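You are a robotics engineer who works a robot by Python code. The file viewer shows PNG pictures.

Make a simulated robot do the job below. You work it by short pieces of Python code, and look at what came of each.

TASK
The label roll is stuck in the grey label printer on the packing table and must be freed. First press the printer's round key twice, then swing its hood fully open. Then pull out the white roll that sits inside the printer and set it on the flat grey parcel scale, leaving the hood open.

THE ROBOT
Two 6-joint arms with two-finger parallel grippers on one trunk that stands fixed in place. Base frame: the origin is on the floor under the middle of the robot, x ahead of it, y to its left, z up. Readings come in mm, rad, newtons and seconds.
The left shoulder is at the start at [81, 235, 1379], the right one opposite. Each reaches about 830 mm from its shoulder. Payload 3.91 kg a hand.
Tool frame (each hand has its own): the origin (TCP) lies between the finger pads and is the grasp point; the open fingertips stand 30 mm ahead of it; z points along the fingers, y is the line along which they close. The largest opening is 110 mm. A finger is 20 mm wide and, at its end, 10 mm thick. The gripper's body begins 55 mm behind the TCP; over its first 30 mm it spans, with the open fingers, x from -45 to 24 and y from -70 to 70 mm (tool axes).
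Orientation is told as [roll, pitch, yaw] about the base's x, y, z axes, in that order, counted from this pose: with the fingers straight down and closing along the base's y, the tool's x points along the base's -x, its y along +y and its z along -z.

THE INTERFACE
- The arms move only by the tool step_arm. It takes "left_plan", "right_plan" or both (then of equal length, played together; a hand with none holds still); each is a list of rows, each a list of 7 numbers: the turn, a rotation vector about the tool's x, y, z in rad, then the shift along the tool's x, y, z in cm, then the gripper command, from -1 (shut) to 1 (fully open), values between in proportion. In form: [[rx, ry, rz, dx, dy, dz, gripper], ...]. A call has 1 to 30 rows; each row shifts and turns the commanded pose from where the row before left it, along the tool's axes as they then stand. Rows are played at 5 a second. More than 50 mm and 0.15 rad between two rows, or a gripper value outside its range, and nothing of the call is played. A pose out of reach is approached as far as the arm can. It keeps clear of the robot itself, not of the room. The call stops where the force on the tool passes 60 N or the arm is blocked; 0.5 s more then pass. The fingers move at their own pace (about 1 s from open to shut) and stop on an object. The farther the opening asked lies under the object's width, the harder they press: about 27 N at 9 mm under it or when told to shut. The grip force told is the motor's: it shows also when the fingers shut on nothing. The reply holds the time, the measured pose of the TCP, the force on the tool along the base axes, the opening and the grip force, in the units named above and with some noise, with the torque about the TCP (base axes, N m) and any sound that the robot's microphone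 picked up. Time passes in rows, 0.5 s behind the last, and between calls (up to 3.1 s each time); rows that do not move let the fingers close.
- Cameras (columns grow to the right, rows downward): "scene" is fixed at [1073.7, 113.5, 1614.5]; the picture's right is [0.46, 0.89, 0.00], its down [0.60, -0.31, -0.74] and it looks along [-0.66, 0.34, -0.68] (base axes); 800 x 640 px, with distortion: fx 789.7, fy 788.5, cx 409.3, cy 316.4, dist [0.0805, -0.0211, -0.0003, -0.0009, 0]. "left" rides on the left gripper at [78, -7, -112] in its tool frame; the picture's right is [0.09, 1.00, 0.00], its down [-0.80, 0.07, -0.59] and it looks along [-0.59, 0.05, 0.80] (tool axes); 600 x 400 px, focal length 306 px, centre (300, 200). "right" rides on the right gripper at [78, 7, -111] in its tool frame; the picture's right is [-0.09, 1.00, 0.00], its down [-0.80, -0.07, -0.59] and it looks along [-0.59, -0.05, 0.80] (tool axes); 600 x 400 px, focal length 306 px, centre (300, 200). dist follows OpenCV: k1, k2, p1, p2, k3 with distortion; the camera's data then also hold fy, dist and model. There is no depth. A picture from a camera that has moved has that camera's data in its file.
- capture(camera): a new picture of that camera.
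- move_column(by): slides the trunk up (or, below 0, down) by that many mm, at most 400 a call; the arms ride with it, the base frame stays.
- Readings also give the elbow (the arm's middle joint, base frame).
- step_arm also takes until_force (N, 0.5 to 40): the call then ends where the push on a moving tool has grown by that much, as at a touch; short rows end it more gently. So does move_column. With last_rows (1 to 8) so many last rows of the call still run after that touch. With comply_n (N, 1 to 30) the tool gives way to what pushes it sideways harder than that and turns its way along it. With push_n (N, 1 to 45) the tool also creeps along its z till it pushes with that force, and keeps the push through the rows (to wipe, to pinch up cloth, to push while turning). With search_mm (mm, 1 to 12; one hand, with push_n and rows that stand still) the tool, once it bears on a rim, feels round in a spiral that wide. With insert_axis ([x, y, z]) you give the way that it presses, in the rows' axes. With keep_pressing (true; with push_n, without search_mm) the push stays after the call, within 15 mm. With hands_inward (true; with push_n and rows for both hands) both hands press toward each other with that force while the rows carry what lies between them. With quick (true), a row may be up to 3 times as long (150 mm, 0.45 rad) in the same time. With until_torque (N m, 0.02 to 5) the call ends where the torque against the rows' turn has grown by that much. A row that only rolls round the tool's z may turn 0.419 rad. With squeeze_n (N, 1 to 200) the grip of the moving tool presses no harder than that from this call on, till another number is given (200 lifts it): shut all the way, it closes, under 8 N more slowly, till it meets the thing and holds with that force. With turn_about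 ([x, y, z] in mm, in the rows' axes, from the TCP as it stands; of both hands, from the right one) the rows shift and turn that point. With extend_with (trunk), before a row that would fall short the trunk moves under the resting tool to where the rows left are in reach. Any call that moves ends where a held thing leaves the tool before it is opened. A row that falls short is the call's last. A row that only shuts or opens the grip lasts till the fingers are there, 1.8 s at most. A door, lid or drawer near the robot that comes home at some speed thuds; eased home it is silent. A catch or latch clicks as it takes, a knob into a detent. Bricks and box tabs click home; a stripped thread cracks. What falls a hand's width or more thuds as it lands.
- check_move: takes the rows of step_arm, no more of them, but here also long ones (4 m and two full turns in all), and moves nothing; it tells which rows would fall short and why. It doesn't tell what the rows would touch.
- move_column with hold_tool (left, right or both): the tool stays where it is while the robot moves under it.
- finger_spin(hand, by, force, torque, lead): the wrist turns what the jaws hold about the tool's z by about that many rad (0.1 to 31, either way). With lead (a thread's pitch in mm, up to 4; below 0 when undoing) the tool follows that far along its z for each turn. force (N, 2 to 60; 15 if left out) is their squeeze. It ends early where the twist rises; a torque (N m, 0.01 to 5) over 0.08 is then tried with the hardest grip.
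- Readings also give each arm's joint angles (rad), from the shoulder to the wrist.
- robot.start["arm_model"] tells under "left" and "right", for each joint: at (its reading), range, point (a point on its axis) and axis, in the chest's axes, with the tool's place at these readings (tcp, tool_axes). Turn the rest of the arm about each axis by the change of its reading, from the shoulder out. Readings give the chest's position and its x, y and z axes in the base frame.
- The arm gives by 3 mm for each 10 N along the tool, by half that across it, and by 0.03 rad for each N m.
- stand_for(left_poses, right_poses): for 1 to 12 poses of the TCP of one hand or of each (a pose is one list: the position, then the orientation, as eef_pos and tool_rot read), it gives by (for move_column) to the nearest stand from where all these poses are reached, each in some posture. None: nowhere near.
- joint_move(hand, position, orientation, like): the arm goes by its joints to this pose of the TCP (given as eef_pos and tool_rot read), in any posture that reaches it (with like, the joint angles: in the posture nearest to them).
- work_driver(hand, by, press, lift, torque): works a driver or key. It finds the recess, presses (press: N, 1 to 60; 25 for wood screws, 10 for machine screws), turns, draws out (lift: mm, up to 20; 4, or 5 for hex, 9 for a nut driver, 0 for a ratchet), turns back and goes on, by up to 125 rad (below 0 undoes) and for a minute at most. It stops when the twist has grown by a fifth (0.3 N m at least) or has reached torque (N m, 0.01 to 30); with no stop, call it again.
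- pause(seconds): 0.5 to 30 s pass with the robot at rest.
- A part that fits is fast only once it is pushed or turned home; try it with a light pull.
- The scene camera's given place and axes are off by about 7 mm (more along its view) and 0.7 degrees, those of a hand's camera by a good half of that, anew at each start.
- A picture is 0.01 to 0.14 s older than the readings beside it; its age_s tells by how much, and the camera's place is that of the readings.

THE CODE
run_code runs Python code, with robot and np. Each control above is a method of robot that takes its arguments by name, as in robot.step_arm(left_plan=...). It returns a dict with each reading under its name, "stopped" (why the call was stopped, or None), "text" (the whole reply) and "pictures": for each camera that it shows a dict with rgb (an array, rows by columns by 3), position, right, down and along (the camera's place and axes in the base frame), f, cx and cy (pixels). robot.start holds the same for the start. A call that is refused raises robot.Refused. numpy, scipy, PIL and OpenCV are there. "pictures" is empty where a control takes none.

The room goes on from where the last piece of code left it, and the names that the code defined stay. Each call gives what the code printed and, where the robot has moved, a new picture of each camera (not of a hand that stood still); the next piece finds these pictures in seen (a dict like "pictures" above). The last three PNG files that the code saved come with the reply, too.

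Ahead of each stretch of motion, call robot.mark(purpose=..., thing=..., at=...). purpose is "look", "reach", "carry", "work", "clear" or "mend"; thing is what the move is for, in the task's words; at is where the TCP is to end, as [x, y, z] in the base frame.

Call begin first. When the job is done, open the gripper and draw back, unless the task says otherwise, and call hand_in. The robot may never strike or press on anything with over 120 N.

Request:
begin()

```text
The code runs in /workdir/runs/start0.
time: 0.0
left_eef_pos: [329.1, 387.3, 1173.7]
left_tool_rot: [0.0, 0.001, 0.002]
left_contact_force: [-0.3, -0.3, -0.2]
left_torque: [-0.01, 0.03, -0.01]
left_gripper_width: 110.1
left_grip_force: 0.1
left_joint angles: [0.082, 1.363, 0.0, 2.367, 1.478, -1.772, 0.815]
left_elbow: [115.0, 577.5, 1310.5]
right_eef_pos: [613.8, 93.2, 1205.2]
right_tool_rot: [0.0, 0.002, 0.0]
right_contact_force: [-0.2, 0.0, -0.7]
right_torque: [0.01, -0.02, 0.0]
right_gripper_width: 109.8
right_grip_force: 0.1
right_joint angles: [1.304, -0.332, 0.0, 0.822, 0.075, -2.03, 0.593]
right_elbow: [383.0, -60.4, 1288.3]
trunk travel left (down, up): [-874.0, 66.0]
chest position: [4.5, 4.9, 1378.5]
chest axes: [[1.0, 0.0004, -0.0038], [-0.0004, 1.0, -0.0028], [0.0038, 0.0028, 1.0]]
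at 0 s; pictures: scene, right, left
```

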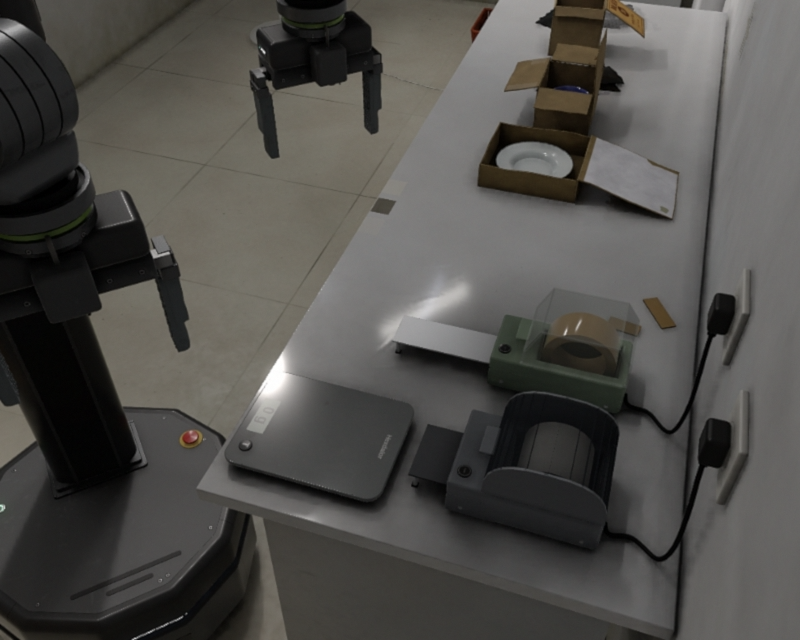

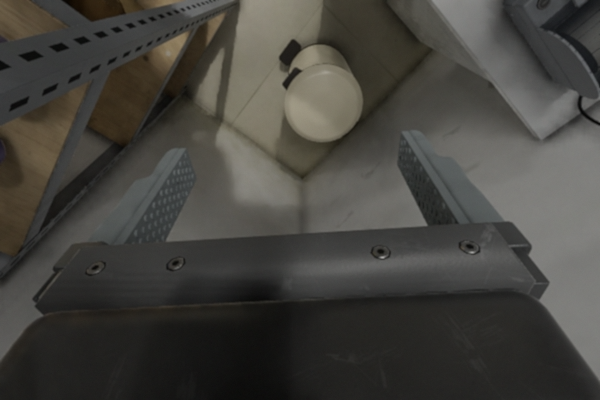

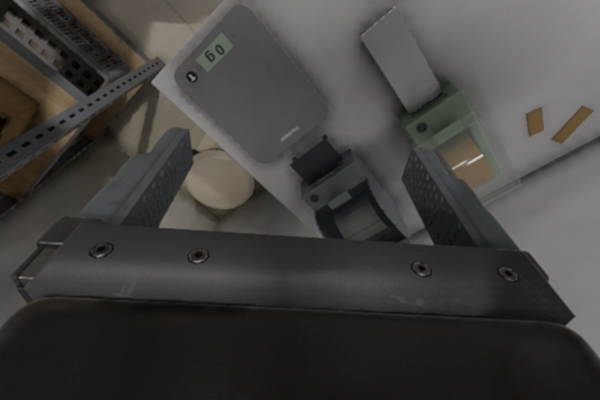

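```python
import json, cv2
from PIL import Image
s=robot.start
print(s.keys())
for k,p in s['pictures'].items():
    print(k,{a:(b if a!='rgb' else b.shape) for a,b in p.items()})
print(s['arm_model'])
im=s['pictures']['scene']['rgb']
Image.fromarray(im[370:570,390:660]).resize((1350,1000),Image.BICUBIC).save('a.png')
im=s['pictures']['left']['rgb']
Image.fromarray(im[110:260,270:440]).resize((1190,1050),Image.BICUBIC).save('b.png')
im=s['pictures']['right']['rgb']
Image.fromarray(im[0:150,450:600]).resize((1050,1050),Image.BICUBIC).save('c.png')
```

```text
dict_keys(['stopped', 'text', 'time', 'left_eef_pos', 'left_tool_rot', 'left_contact_force', 'left_torque', 'left_gripper_width', 'left_grip_force', 'left_joint angles', 'left_elbow', 'right_eef_pos', 'right_tool_rot', 'right_contact_force', 'right_torque', 'right_gripper_width', 'right_grip_force', 'right_joint angles', 'right_elbow', 'trunk travel left (down, up)', 'chest position', 'chest axes', 'pictures', 'arm_model'])
scene {'position': array([1073.7,  113.5, 1614.5]), 'right': array([0.4561, 0.8899, 0.    ]), 'down': array([ 0.6015, -0.3083, -0.737 ]), 'along': array([-0.6559,  0.3361, -0.6759]), 'f': 789.7, 'cx': 409.3, 'cy': 316.4, 'fy': 788.5, 'dist': array([ 0.0805, -0.0211, -0.0003, -0.0009,  0.    ]), 'model': 'radial', 'age_s': 0.016, 'rgb': (640, 800, 3)}
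right {'position': array([ 534.2,   99. , 1317.4]), 'right': array([ 0.0892,  0.996 , -0.0017]), 'down': array([ 0.801 , -0.0706,  0.5945]), 'along': array([ 0.592 , -0.0543, -0.8041]), 'f': 305.7, 'cx': 300.0, 'cy': 200.0, 'age_s': 0.013, 'rgb': (400, 600, 3)}
left {'position': array([ 249.9,  379.1, 1284.2]), 'right': array([-0.0905,  0.9959,  0.    ]), 'down': array([0.8022, 0.0728, 0.5926]), 'along': array([ 0.5902,  0.0536, -0.8055]), 'f': 305.7, 'cx': 300.0, 'cy': 200.0, 'age_s': 0.047, 'rgb': (400, 600, 3)}
{'left': {'at': [0.08186, 1.36345, 0.0, 2.36579, 1.47777, -1.77221, 0.81577], 'range': [[-1.15192, 2.96706], [-0.40143, 2.56563], [0.0, 0.0], [0.03491, 2.51327], [-2.86234, 2.86234], [-2.00713, 2.00713], [-3.00197, 3.00197]], 'point': [[74.7, 161.2, 0.9], [76.1, 231.2, 1.2], [80.0, 333.9, -20.0], [109.0, 573.3, -67.7], [186.0, 520.6, -50.6], [318.4, 379.9, -10.8], [318.8, 380.2, -65.8]], 'axis': [[0.001, -0.9682, -0.2501], [0.9963, -0.0205, 0.083], [0.0, 0.0, 0.0], [0.0771, -0.204, -0.9759], [-0.6713, 0.7131, -0.2021], [-0.7268, -0.6868, -0.009], [-0.008, -0.0047, 1.0]], 'slides': [False, False, False, False, False, False, False], 'tcp': [319.9, 380.8, -200.8], 'tool_axes': [[-1.0, -0.0021, -0.008], [-0.0021, 1.0, 0.0047], [0.008, 0.0047, -1.0]]}, 'right': {'at': [1.30341, -0.33161, 0.0, 0.82153, 0.07435, -2.02982, 0.59359], 'range': [[-1.15192, 2.96706], [-0.40143, 2.56563], [0.0, 0.0], [0.03491, 2.51327], [-2.86234, 2.86234], [-2.00713, 2.00713], [-3.00197, 3.00197]], 'point': [[74.7, -168.8, 0.0], [91.4, -235.7, 12.2], [176.1, -185.4, -24.0], [379.1, -63.4, -89.9], [456.1, -13.3, -66.0], [602.1, 85.0, 22.8], [602.5, 85.3, -32.2]], 'axis': [[-0.0009, -0.9696, 0.2447], [-0.2607, -0.236, -0.9361], [0.0, 0.0, 0.0], [0.5297, -0.8457, 0.0657], [0.7406, 0.4988, 0.4502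], [0.5589, -0.8292, -0.0006], [0.0063, 0.0049, -1.0]], 'slides': [False, False, False, False, False, False, False], 'tcp': [603.3, 86.0, -167.2], 'tool_axes': [[-1.0, 0.0006, -0.0063], [0.0005, 1.0, 0.0049], [0.0063, 0.0049, -1.0]]}}
at 0 s; pictures: a.png, b.png, c.png
```

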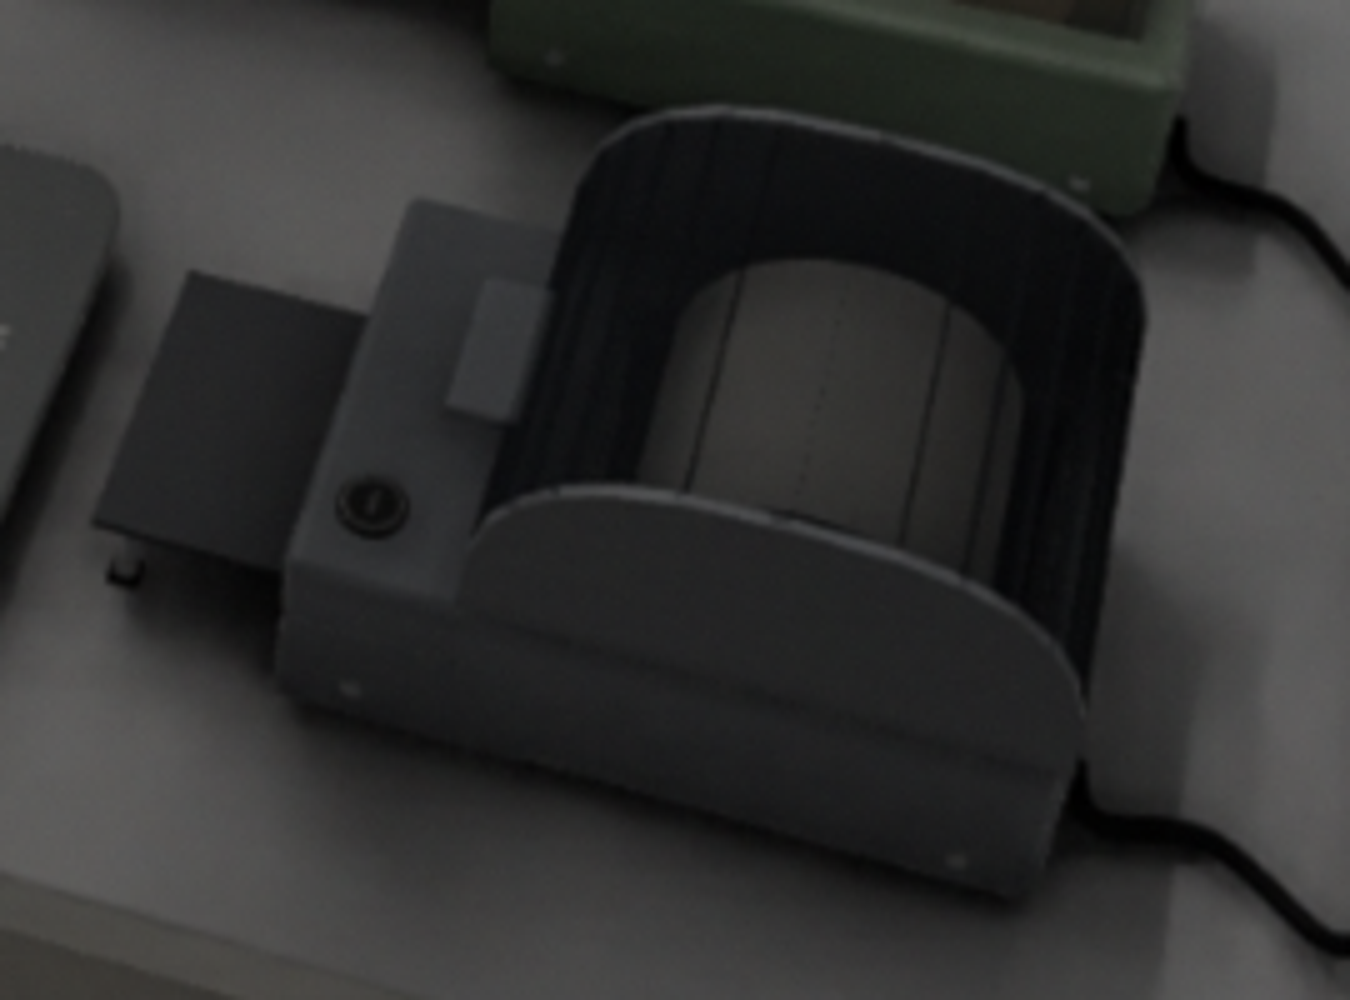

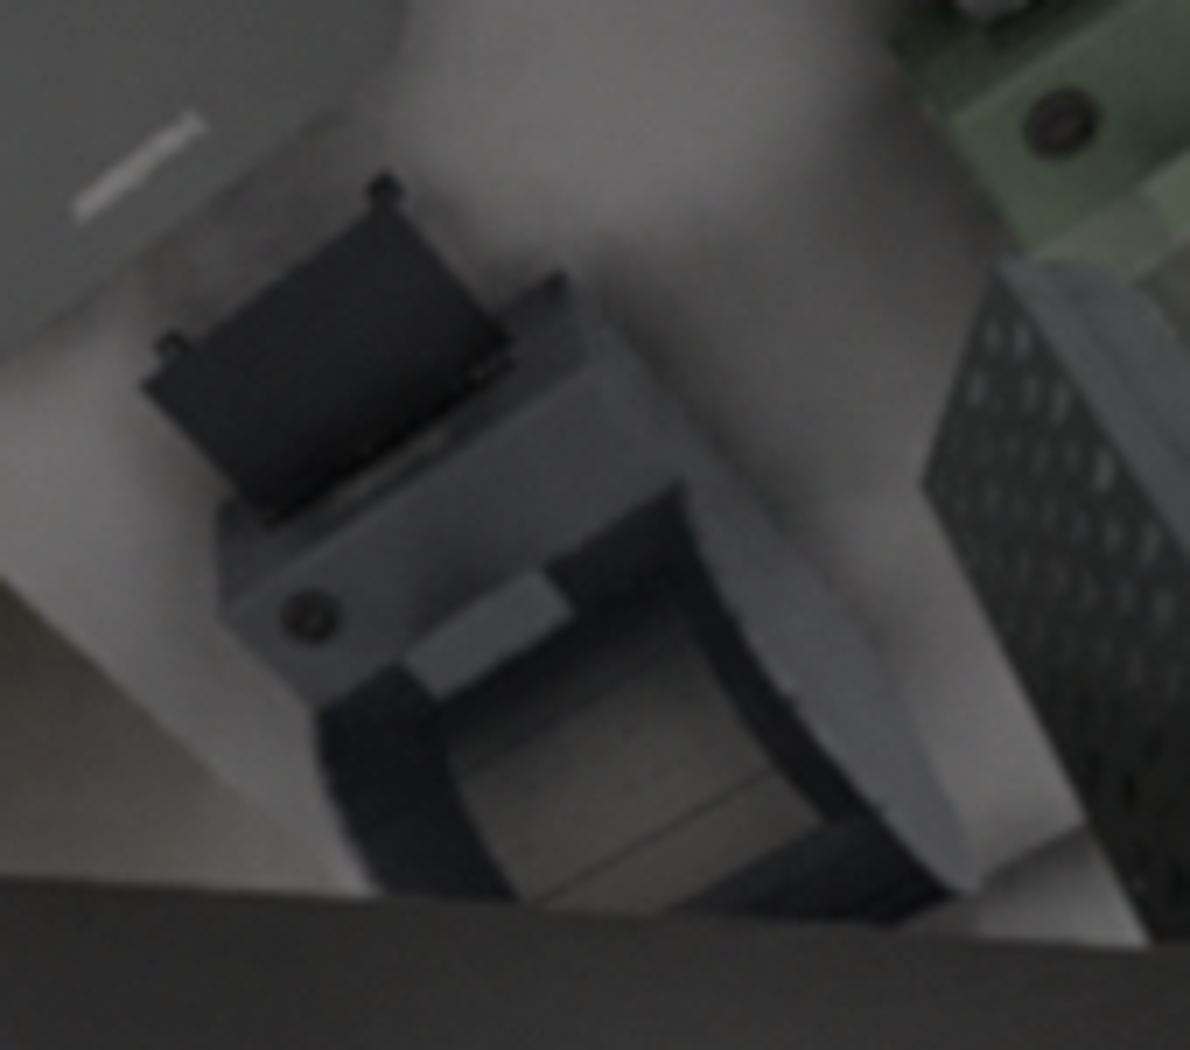

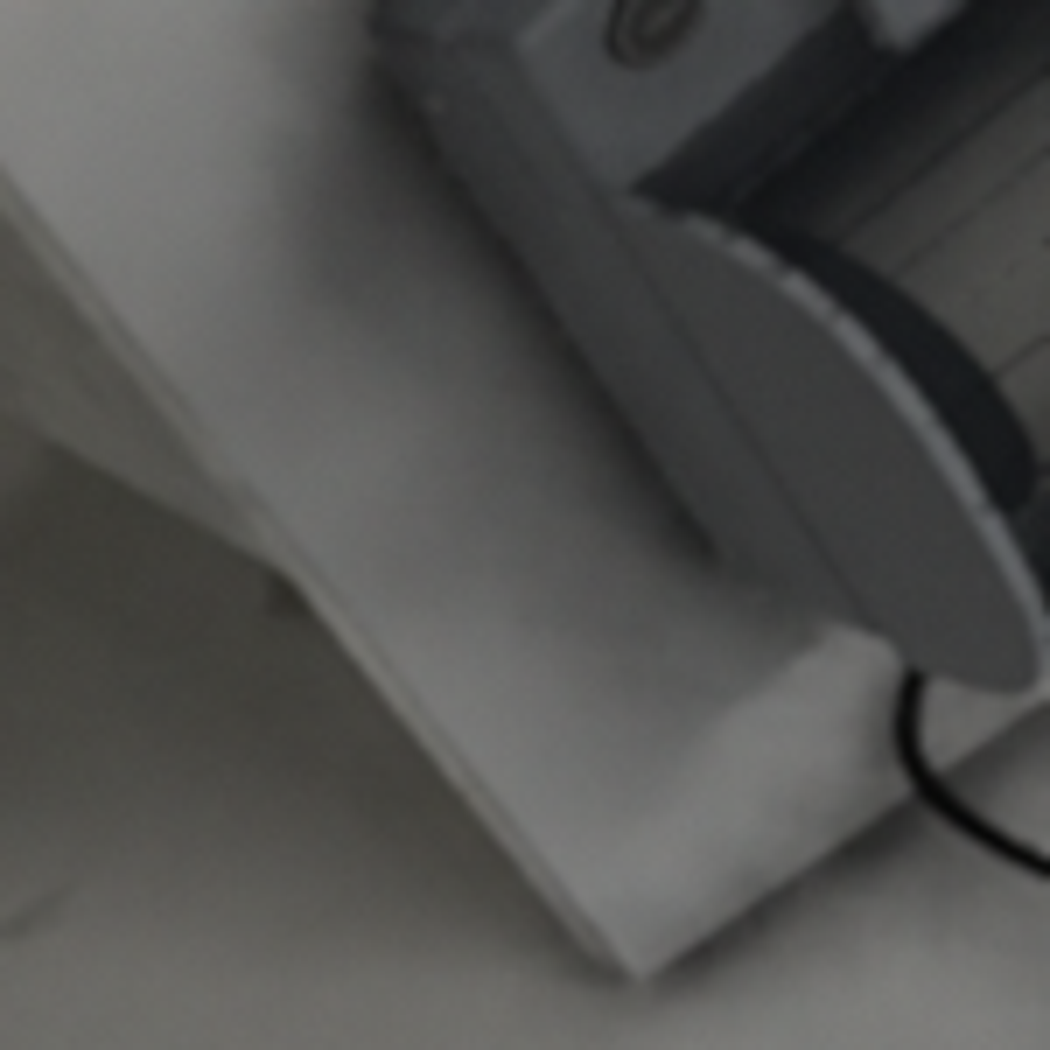

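```python
from scipy.spatial.transform import Rotation as Rot
from scipy.optimize import least_squares
np.set_printoptions(precision=3,suppress=True,linewidth=150)
def avg(cam,n=8):
    ps=[robot.capture(camera=cam)['pictures'][cam] for i in range(n)]
    p=dict(ps[0]); p['rgb']=np.mean([q['rgb'].astype(float) for q in ps],0)
    for k in ['position','right','down','along']: p[k]=np.mean([q[k] for q in ps],0)
    return p
def Rm(p): return np.array([p['right'],p['down'],p['along']])
def ray(p,uv):
    K=np.array([[p['f'],0,p['cx']],[0,p.get('fy',p['f']),p['cy']],[0,0,1]])
    n=cv2.undistortPoints(np.array([[uv]],float),K,np.array(p.get('dist',np.zeros(5)),float))[0,0]
    d=Rm(p).T@np.array([n[0],n[1],1]); return np.array(p['position'],float),d/np.linalg.norm(d)
def proj(p,X):
    X=np.atleast_2d(np.array(X,float)); c=(X-p['position'])@Rm(p).T
    K=np.array([[p['f'],0,p['cx']],[0,p.get('fy',p['f']),p['cy']],[0,0,1]])
    return cv2.projectPoints(c,np.zeros(3),np.zeros(3),K,np.array(p.get('dist',np.zeros(5)),float))[0][:,0]
def tri(*obs):
    A=np.zeros((3,3));b=np.zeros(3);rs=[]
    for p,uv in obs:
        o,d=ray(p,uv);M=np.eye(3)-np.outer(d,d);A+=M;b+=M@o;rs.append((M,o))
    X=np.linalg.solve(A,b);return X,np.array([np.linalg.norm(M@(X-o)) for M,o in rs])
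def onz(p,uv,z):
    o,d=ray(p,uv);return o+d*(z-o[2])/d[2]
def zoom(p,box,sc,name,gain=1.0,gam=0.7,pts=None,grid=10):
    x0,y0,x1,y1=box
    im=np.clip((np.clip(p['rgb'][y0:y1,x0:x1]/255.*gain,0,1))**gam*255,0,255).astype(np.uint8)
    im=cv2.resize(im,None,fx=sc,fy=sc,interpolation=cv2.INTER_CUBIC)
    if grid:
        for x in range((x0//grid+1)*grid,x1,grid):
            X=int((x-x0+.5)*sc);cv2.line(im,(X,0),(X,8),(255,255,0),1)
            if x%(2*grid)==0: cv2.putText(im,str(x),(X-14,22),0,0.45,(255,255,0),1)
        for y in range((y0//grid+1)*grid,y1,grid):
            Y=int((y-y0+.5)*sc);cv2.line(im,(0,Y),(8,Y),(255,255,0),1)
            if y%(2*grid)==0: cv2.putText(im,str(y),(10,Y+5),0,0.45,(255,255,0),1)
    if pts is not None:
        for u,v in pts:
            cv2.circle(im,(int((u-x0+.5)*sc),int((v-y0+.5)*sc)),2,(255,0,0),-1)
    Image.fromarray(im).save(name)
S0=avg('scene');L0=avg('left');R0=avg('right')
zoom(S0,(390,370,660,570),5,'a.png',1.8)
zoom(L0,(270,110,440,260),7,'b.png',1.8)
zoom(R0,(450,0,600,150),7,'c.png',1.6)
print(robot.capture(camera='scene')['text'])
```

```text
taken
at 0 s; pictures: a.png, b.png, c.png
```

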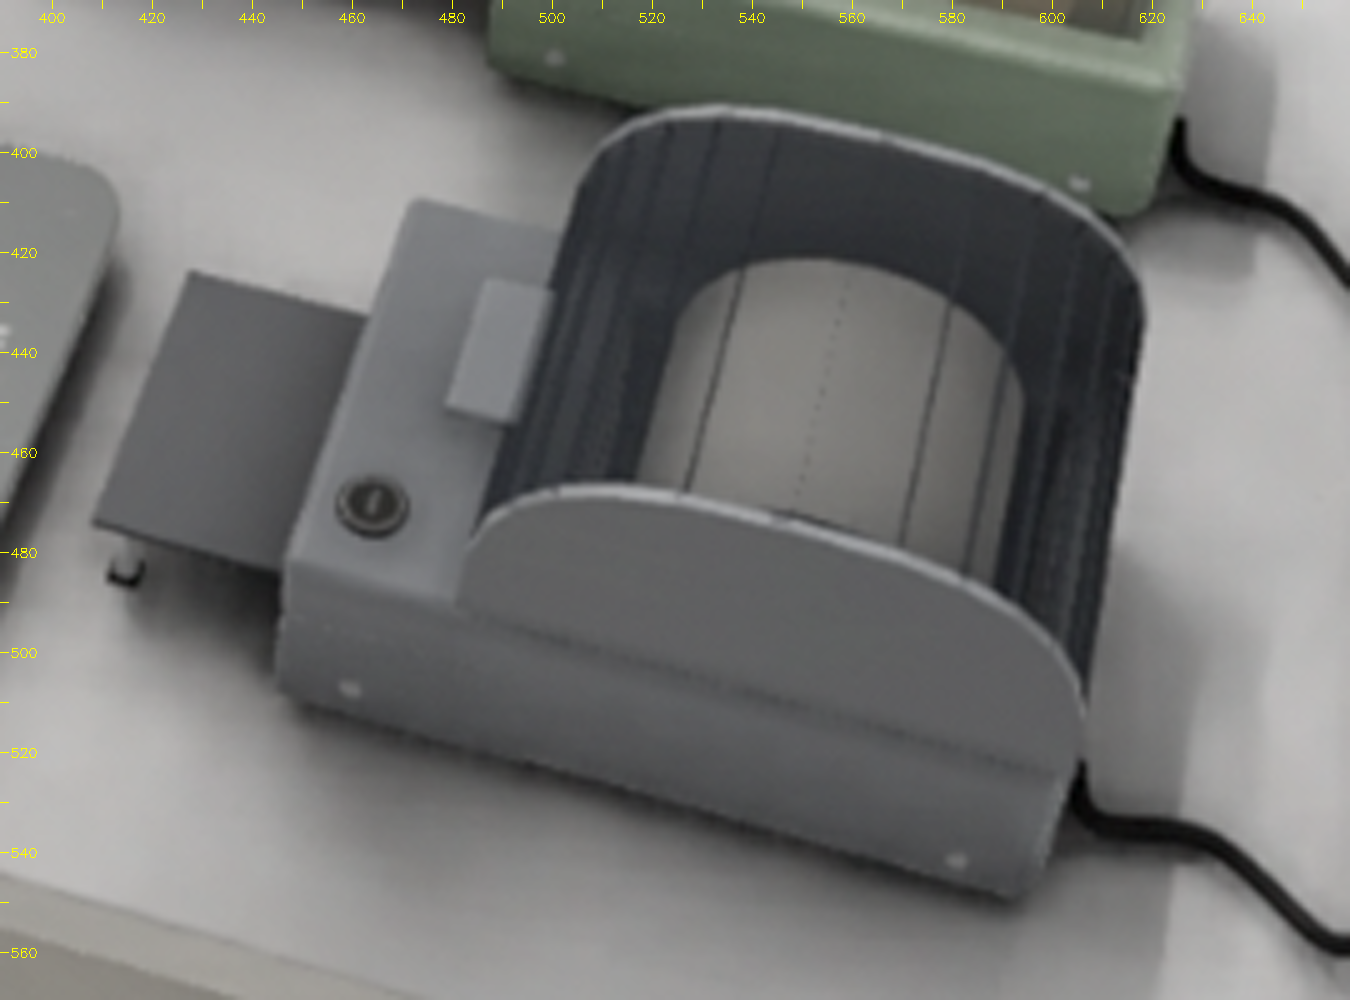

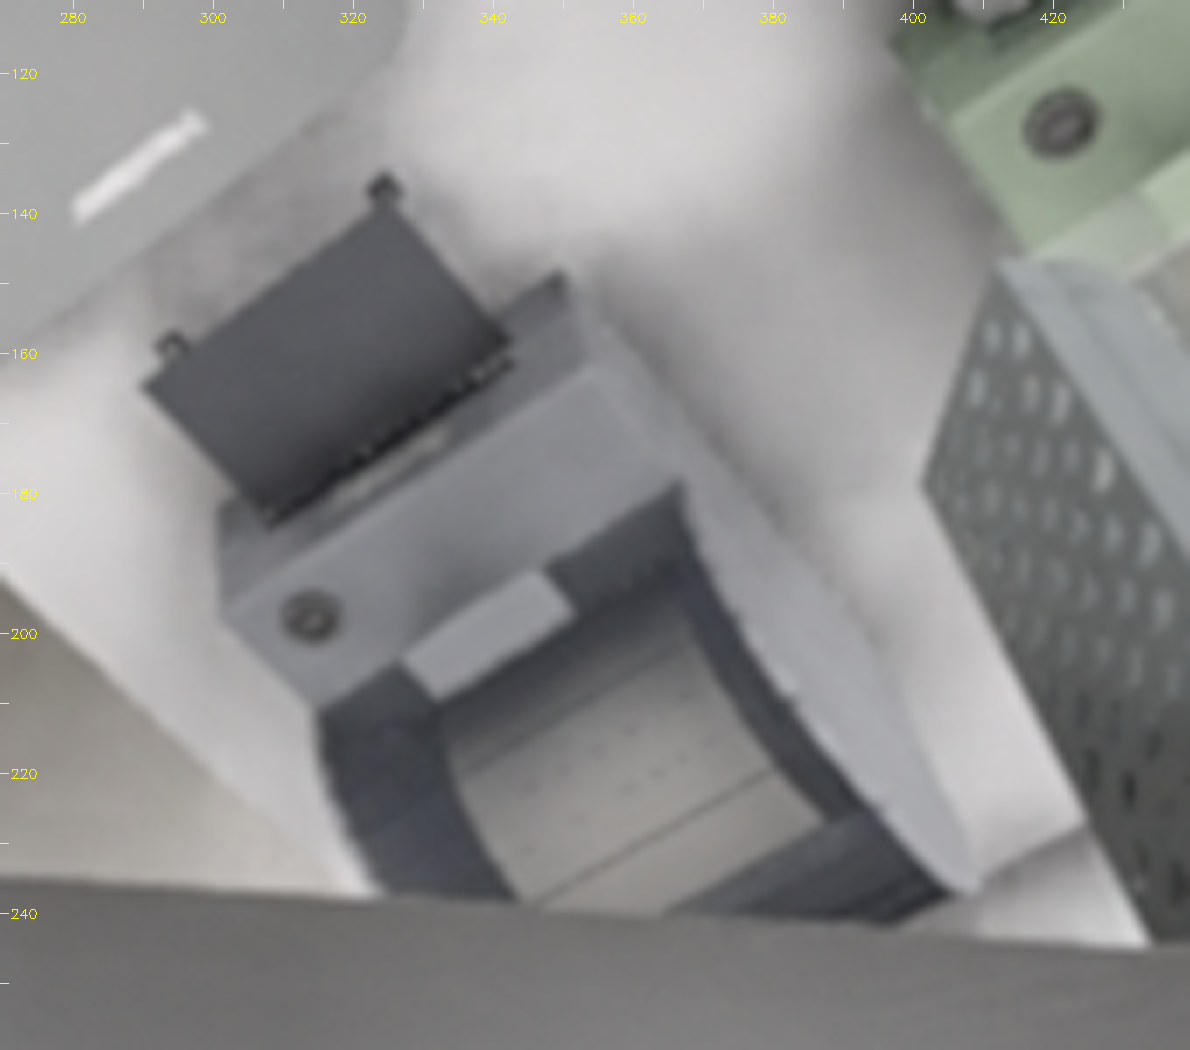

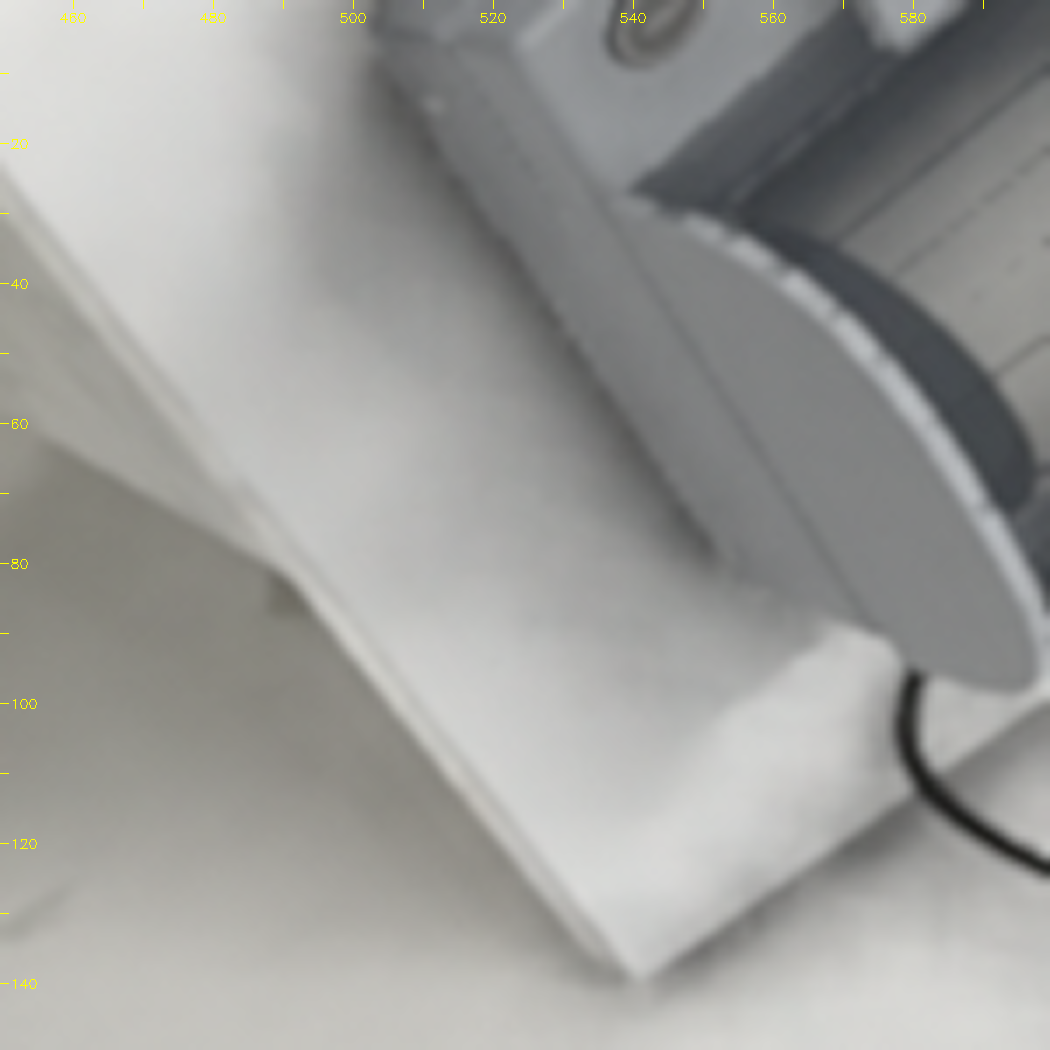

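```python
zs=lambda X,Y:(390+X/5-.5,370+Y/5-.5)
zl=lambda X,Y:(270+X/7-.5,110+Y/7-.5)
zr=lambda X,Y:(450+X/7-.5,0+Y/7-.5)
F={
'key':[(S0,zs(373,505)),(L0,zl(312,620)),(R0,zr(657,18))],
'tab_fr_near':[(S0,zs(446,402)),(L0,zl(402,657))],
'tab_fr_far':[(S0,zs(487,279)),(L0,zl(537,570))],
'tab_bk_near':[(S0,zs(514,417)),(L0,zl(440,700)),(R0,zr(905,50))],
'tab_bk_far':[(S0,zs(553,291)),(L0,zl(575,612))],
'tray_near':[(S0,zs(93,521)),(L0,zl(140,385))],
'tray_far':[(S0,zs(190,270)),(L0,zl(387,202))],
'deck_fr_near':[(S0,zs(288,560)),(L0,zl(225,612)),(R0,zr(520,42))],
'deck_fr_far':[(S0,zs(412,198)),(L0,zl(598,358))],
'hood_fr_near':[(S0,zs(458,600)),(L0,zl(312,712)),(R0,zr(615,200))],
'table_c_front':[(S0,(198,487)),(L0,(152,82))],
'table_c_back':[(R0,zr(640,980)),(S0,(675,637))],
'green_key':[(S0,(505,349)),(L0,zl(1062,124))],
'scale_btn':[(S0,(245,445)),(L0,(192,76.5))],
}
P={}
for k,o in F.items():
    P[k],e=tri(*o);print(k,P[k],e)
zoom(S0,(190,350,450,530),5,'a.png',1.3)
zoom(L0,(140,0,350,180),6,'b.png',1.5)
zoom(S0,(560,240,800,640),3,'c.png',1.5)
```

```text
key [588.152 435.199 818.348] [7.693 3.28  9.302]
tab_fr_near [577.632 460.095 842.518] [2.456 2.456]
tab_fr_far [548.336 490.043 841.057] [2.172 2.172]
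tab_bk_near [595.082 469.419 840.451] [7.838 3.148 9.218]
tab_bk_far [559.807 502.032 841.965] [2.388 2.388]
tray_near [534.099 386.72  788.264] [1.477 1.477]
tray_far [475.167 445.173 791.03 ] [2.323 2.323]
deck_fr_near [590.262 411.298 814.701] [6.947 3.502 8.98 ]
deck_fr_far [499.645 498.922 817.371] [1.653 1.653]
hood_fr_near [620.444 439.335 817.411] [7.864 3.246 9.21 ]
table_c_front [413.012 148.807 763.666] [0.462 0.462]
table_c_back [840.736 557.63  755.656] [4.485 4.485]
green_key [428.331 593.382 821.827] [3.375 3.375]
scale_btn [392.403 221.07  783.515] [1.063 1.063]
at 0 s; pictures: a.png, b.png, c.png
```

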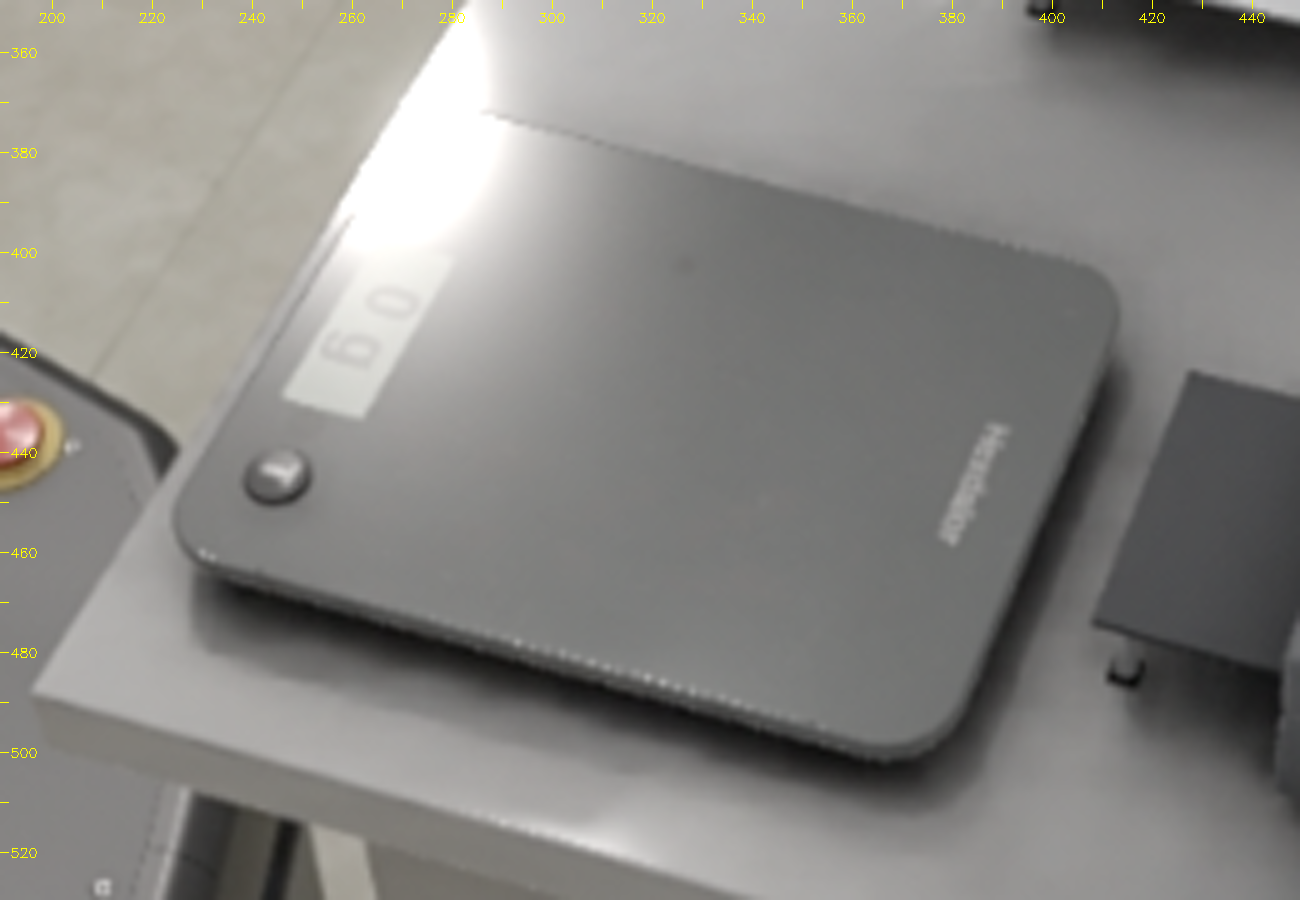

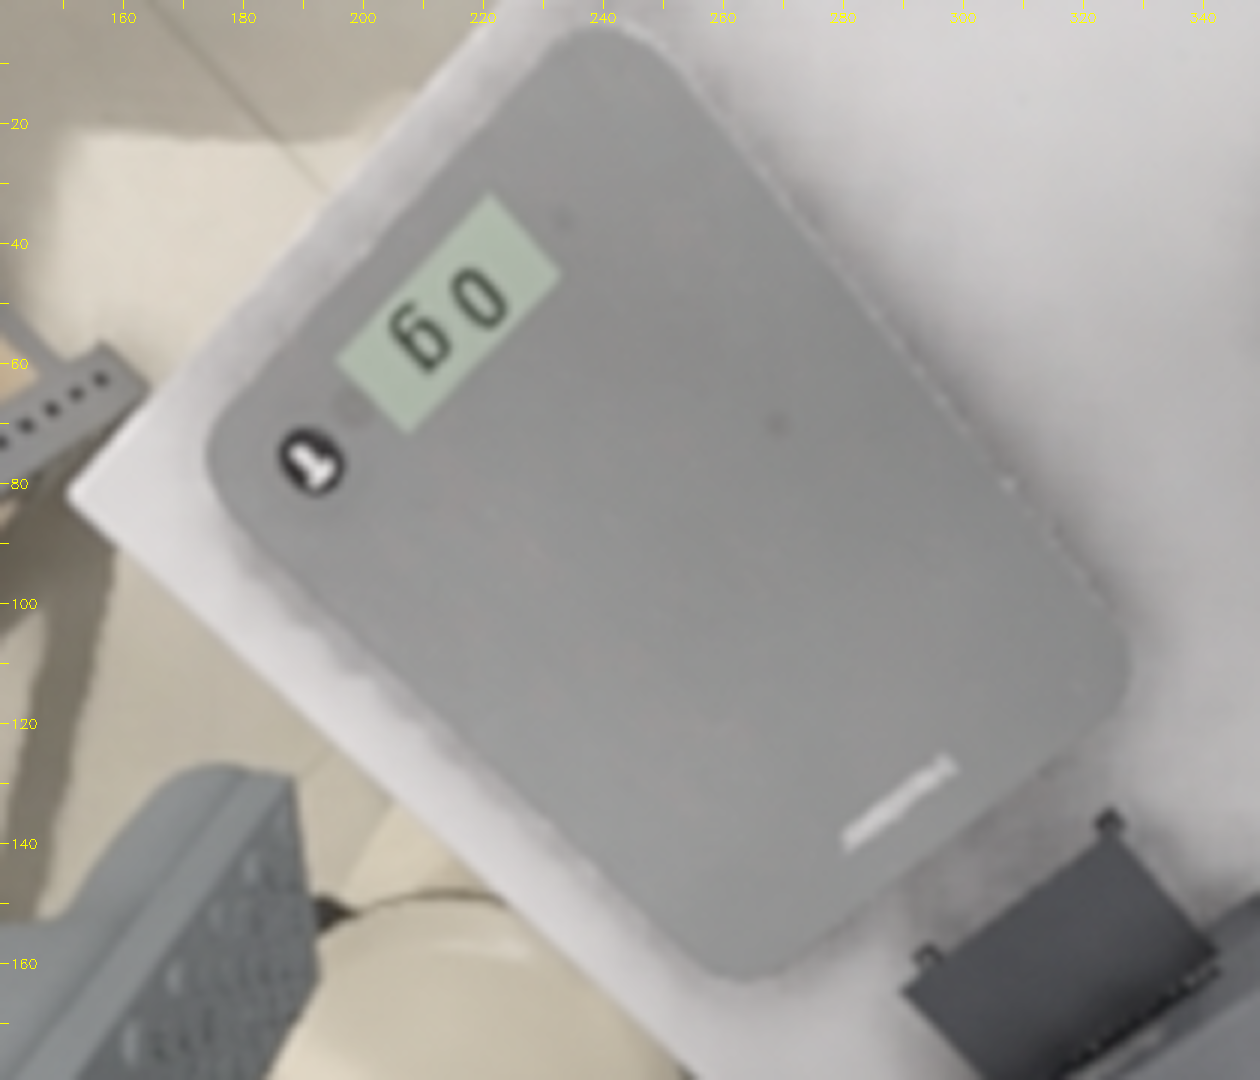

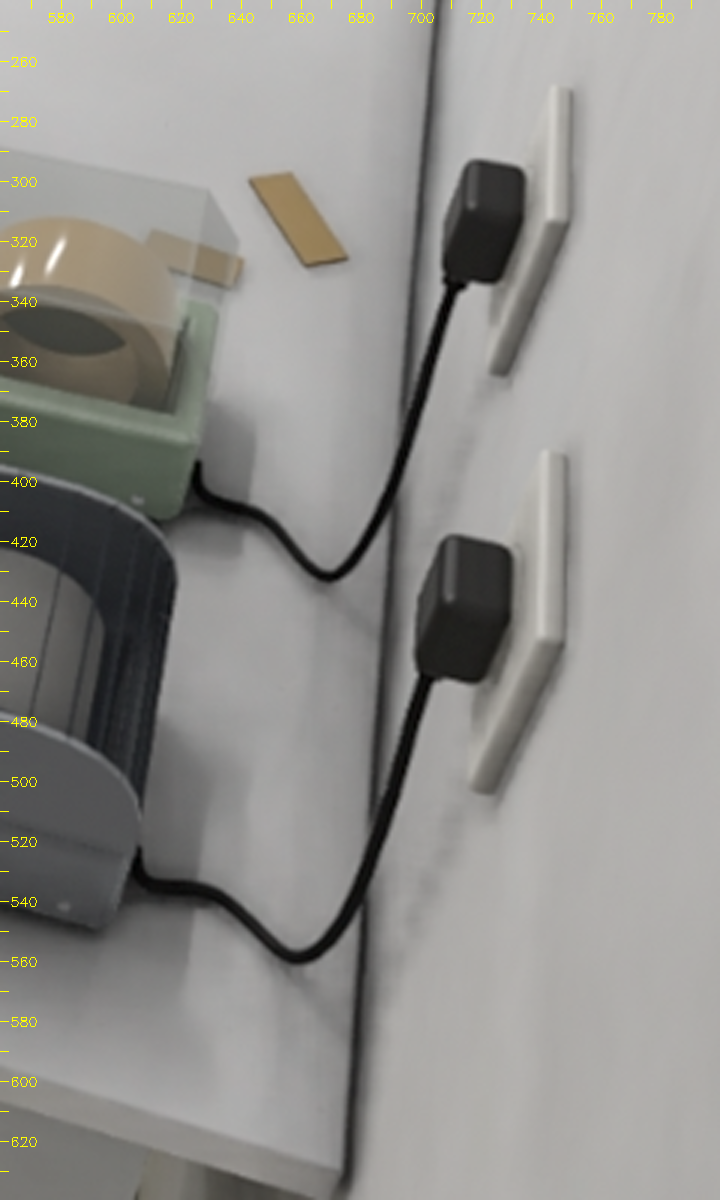

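```python
R00=np.diag([-1.,1,-1])
def toolR(rpy): return Rot.from_euler('xyz',rpy).as_matrix()@R00
def rpy_of(R): return Rot.from_matrix(R@R00.T).as_euler('xyz')
def tipc(pos,rpy,w):
    R=toolR(rpy);out=[]
    for sy in(-1,1):
        for x in(-10,10):
            for t in (0,10):
                out.append(np.array(pos)+R@np.array([x,sy*(w/2+t),30]))
    return np.array(out)
tl=tipc(s['left_eef_pos'],s['left_tool_rot'],110);tr=tipc(s['right_eef_pos'],s['right_tool_rot'],110)
zoom(S0,(240,40,400,170),8,'a.png',1.8,pts=proj(S0,tl))
zoom(S0,(130,230,230,370),8,'b.png',1.8,pts=proj(S0,tr))
zoom(L0,(130,100,480,260),4,'c.png',1.5,pts=proj(L0,tl))
print(proj(S0,tl),proj(S0,tr),proj(L0,tl),proj(R0,tr))
```

```text
[[281.778 169.137]
 [273.143 171.353]
 [275.384 160.468]
 [266.845 162.617]
 [372.261 145.696]
 [380.11  143.644]
 [364.902 137.723]
 [372.67  135.73 ]] [[ 22.397 424.625]
 [  6.799 429.824]
 [ 18.485 405.457]
 [  3.217 410.398]
 [179.491 372.206]
 [192.601 367.825]
 [172.547 355.499]
 [185.427 351.313]] [[197.702 171.835]
 [178.674 170.408]
 [193.293 137.291]
 [172.759 135.633]
 [399.231 186.95 ]
 [416.872 188.274]
 [410.128 154.809]
 [429.055 156.338]] [[206.27  184.711]
 [188.784 186.02 ]
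 [195.828 152.773]
 [177.074 154.289]
 [406.231 169.741]
 [425.131 168.327]
 [410.915 135.393]
 [431.305 133.745]]
at 0 s; pictures: a.png, b.png, c.png
```

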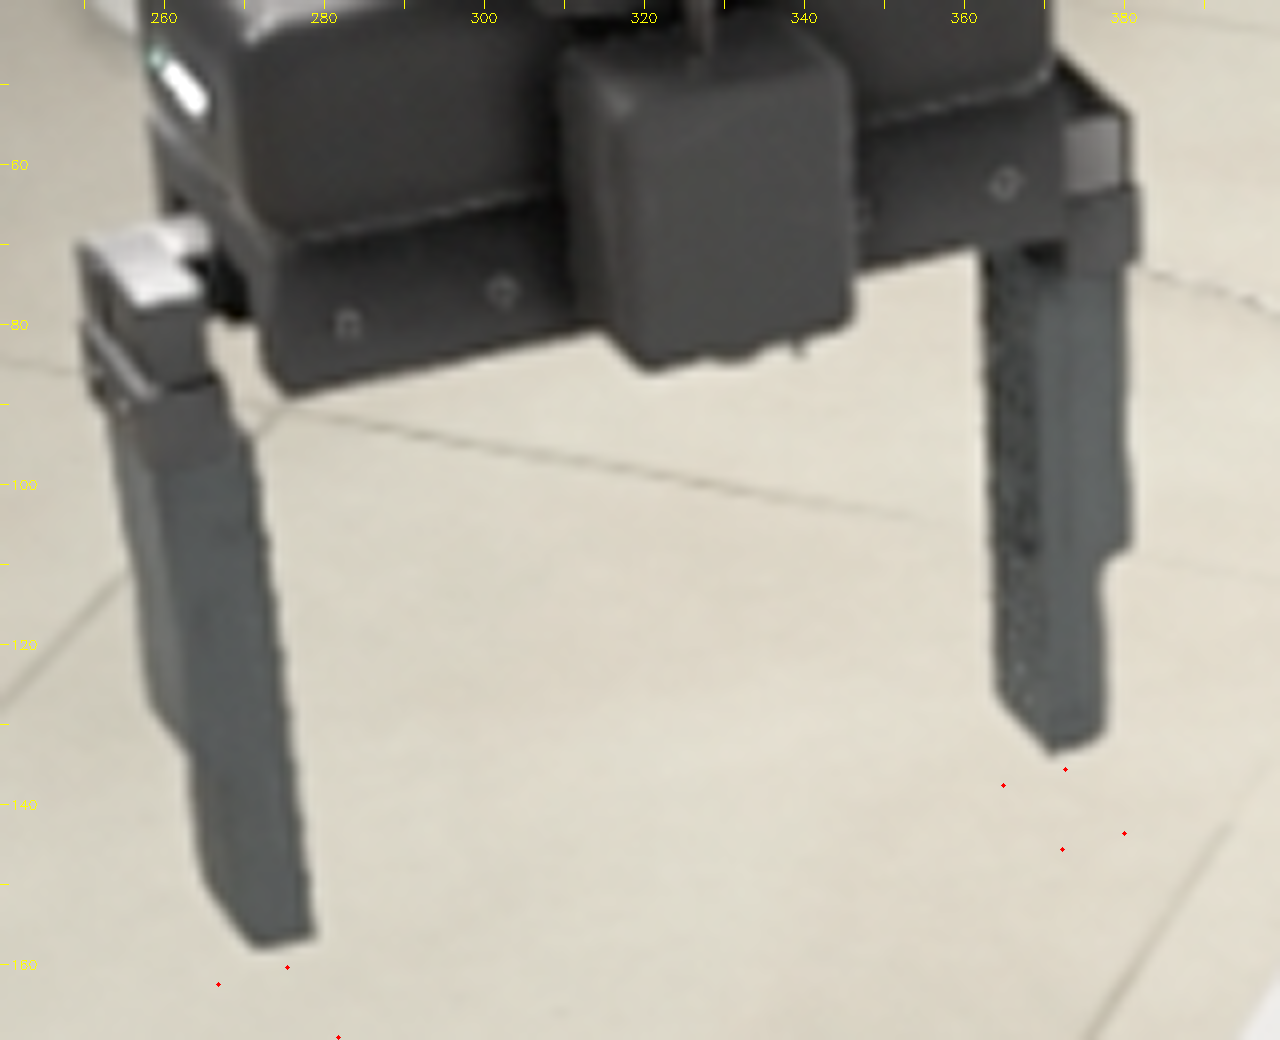

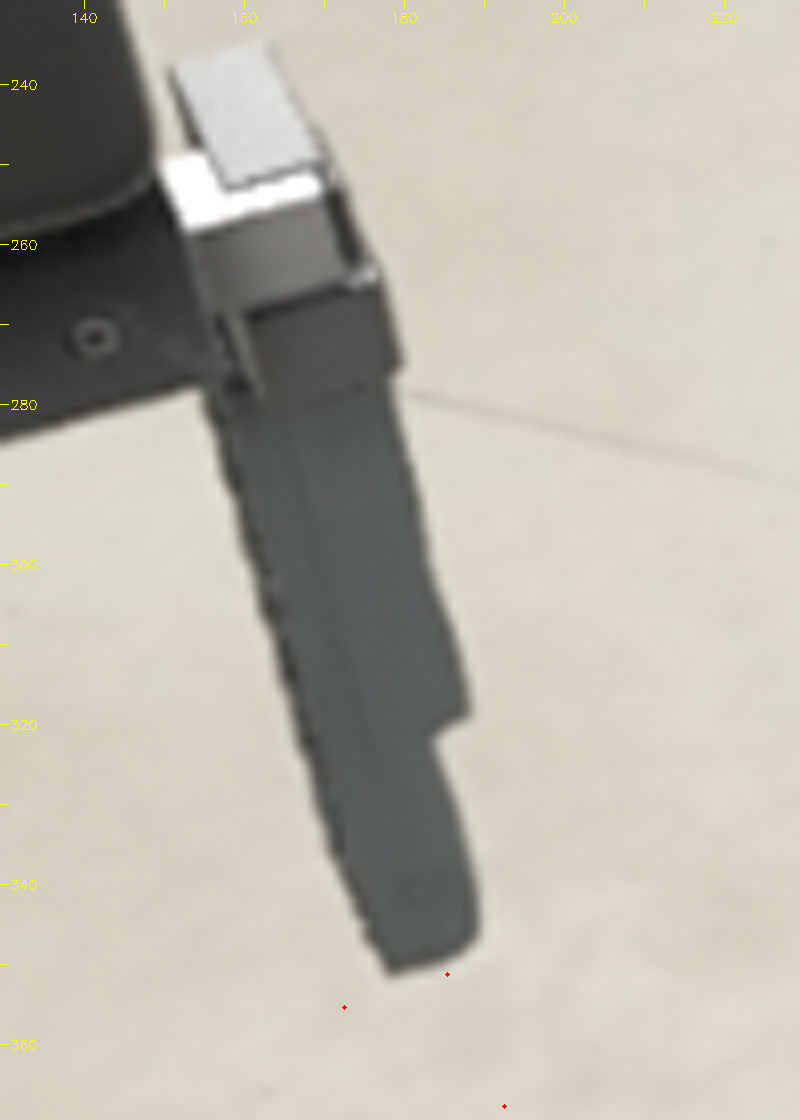

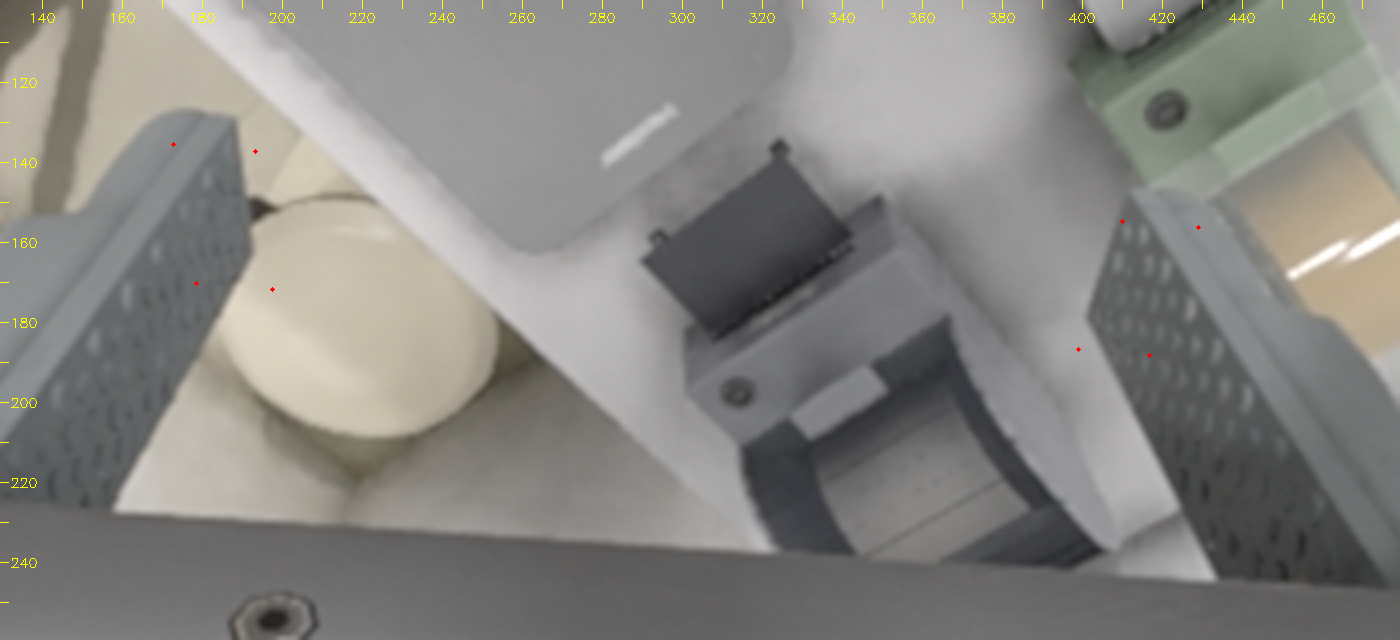

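```python
zoom(R0,(130,100,480,260),4,'a.png',1.5,pts=proj(R0,tr))
zoom(R0,(0,0,600,400),2,'b.png',1.5,grid=20)
zoom(L0,(0,0,600,400),2,'c.png',1.5,grid=20)
```

```text
at 0 s; pictures: a.png, b.png, c.png
```

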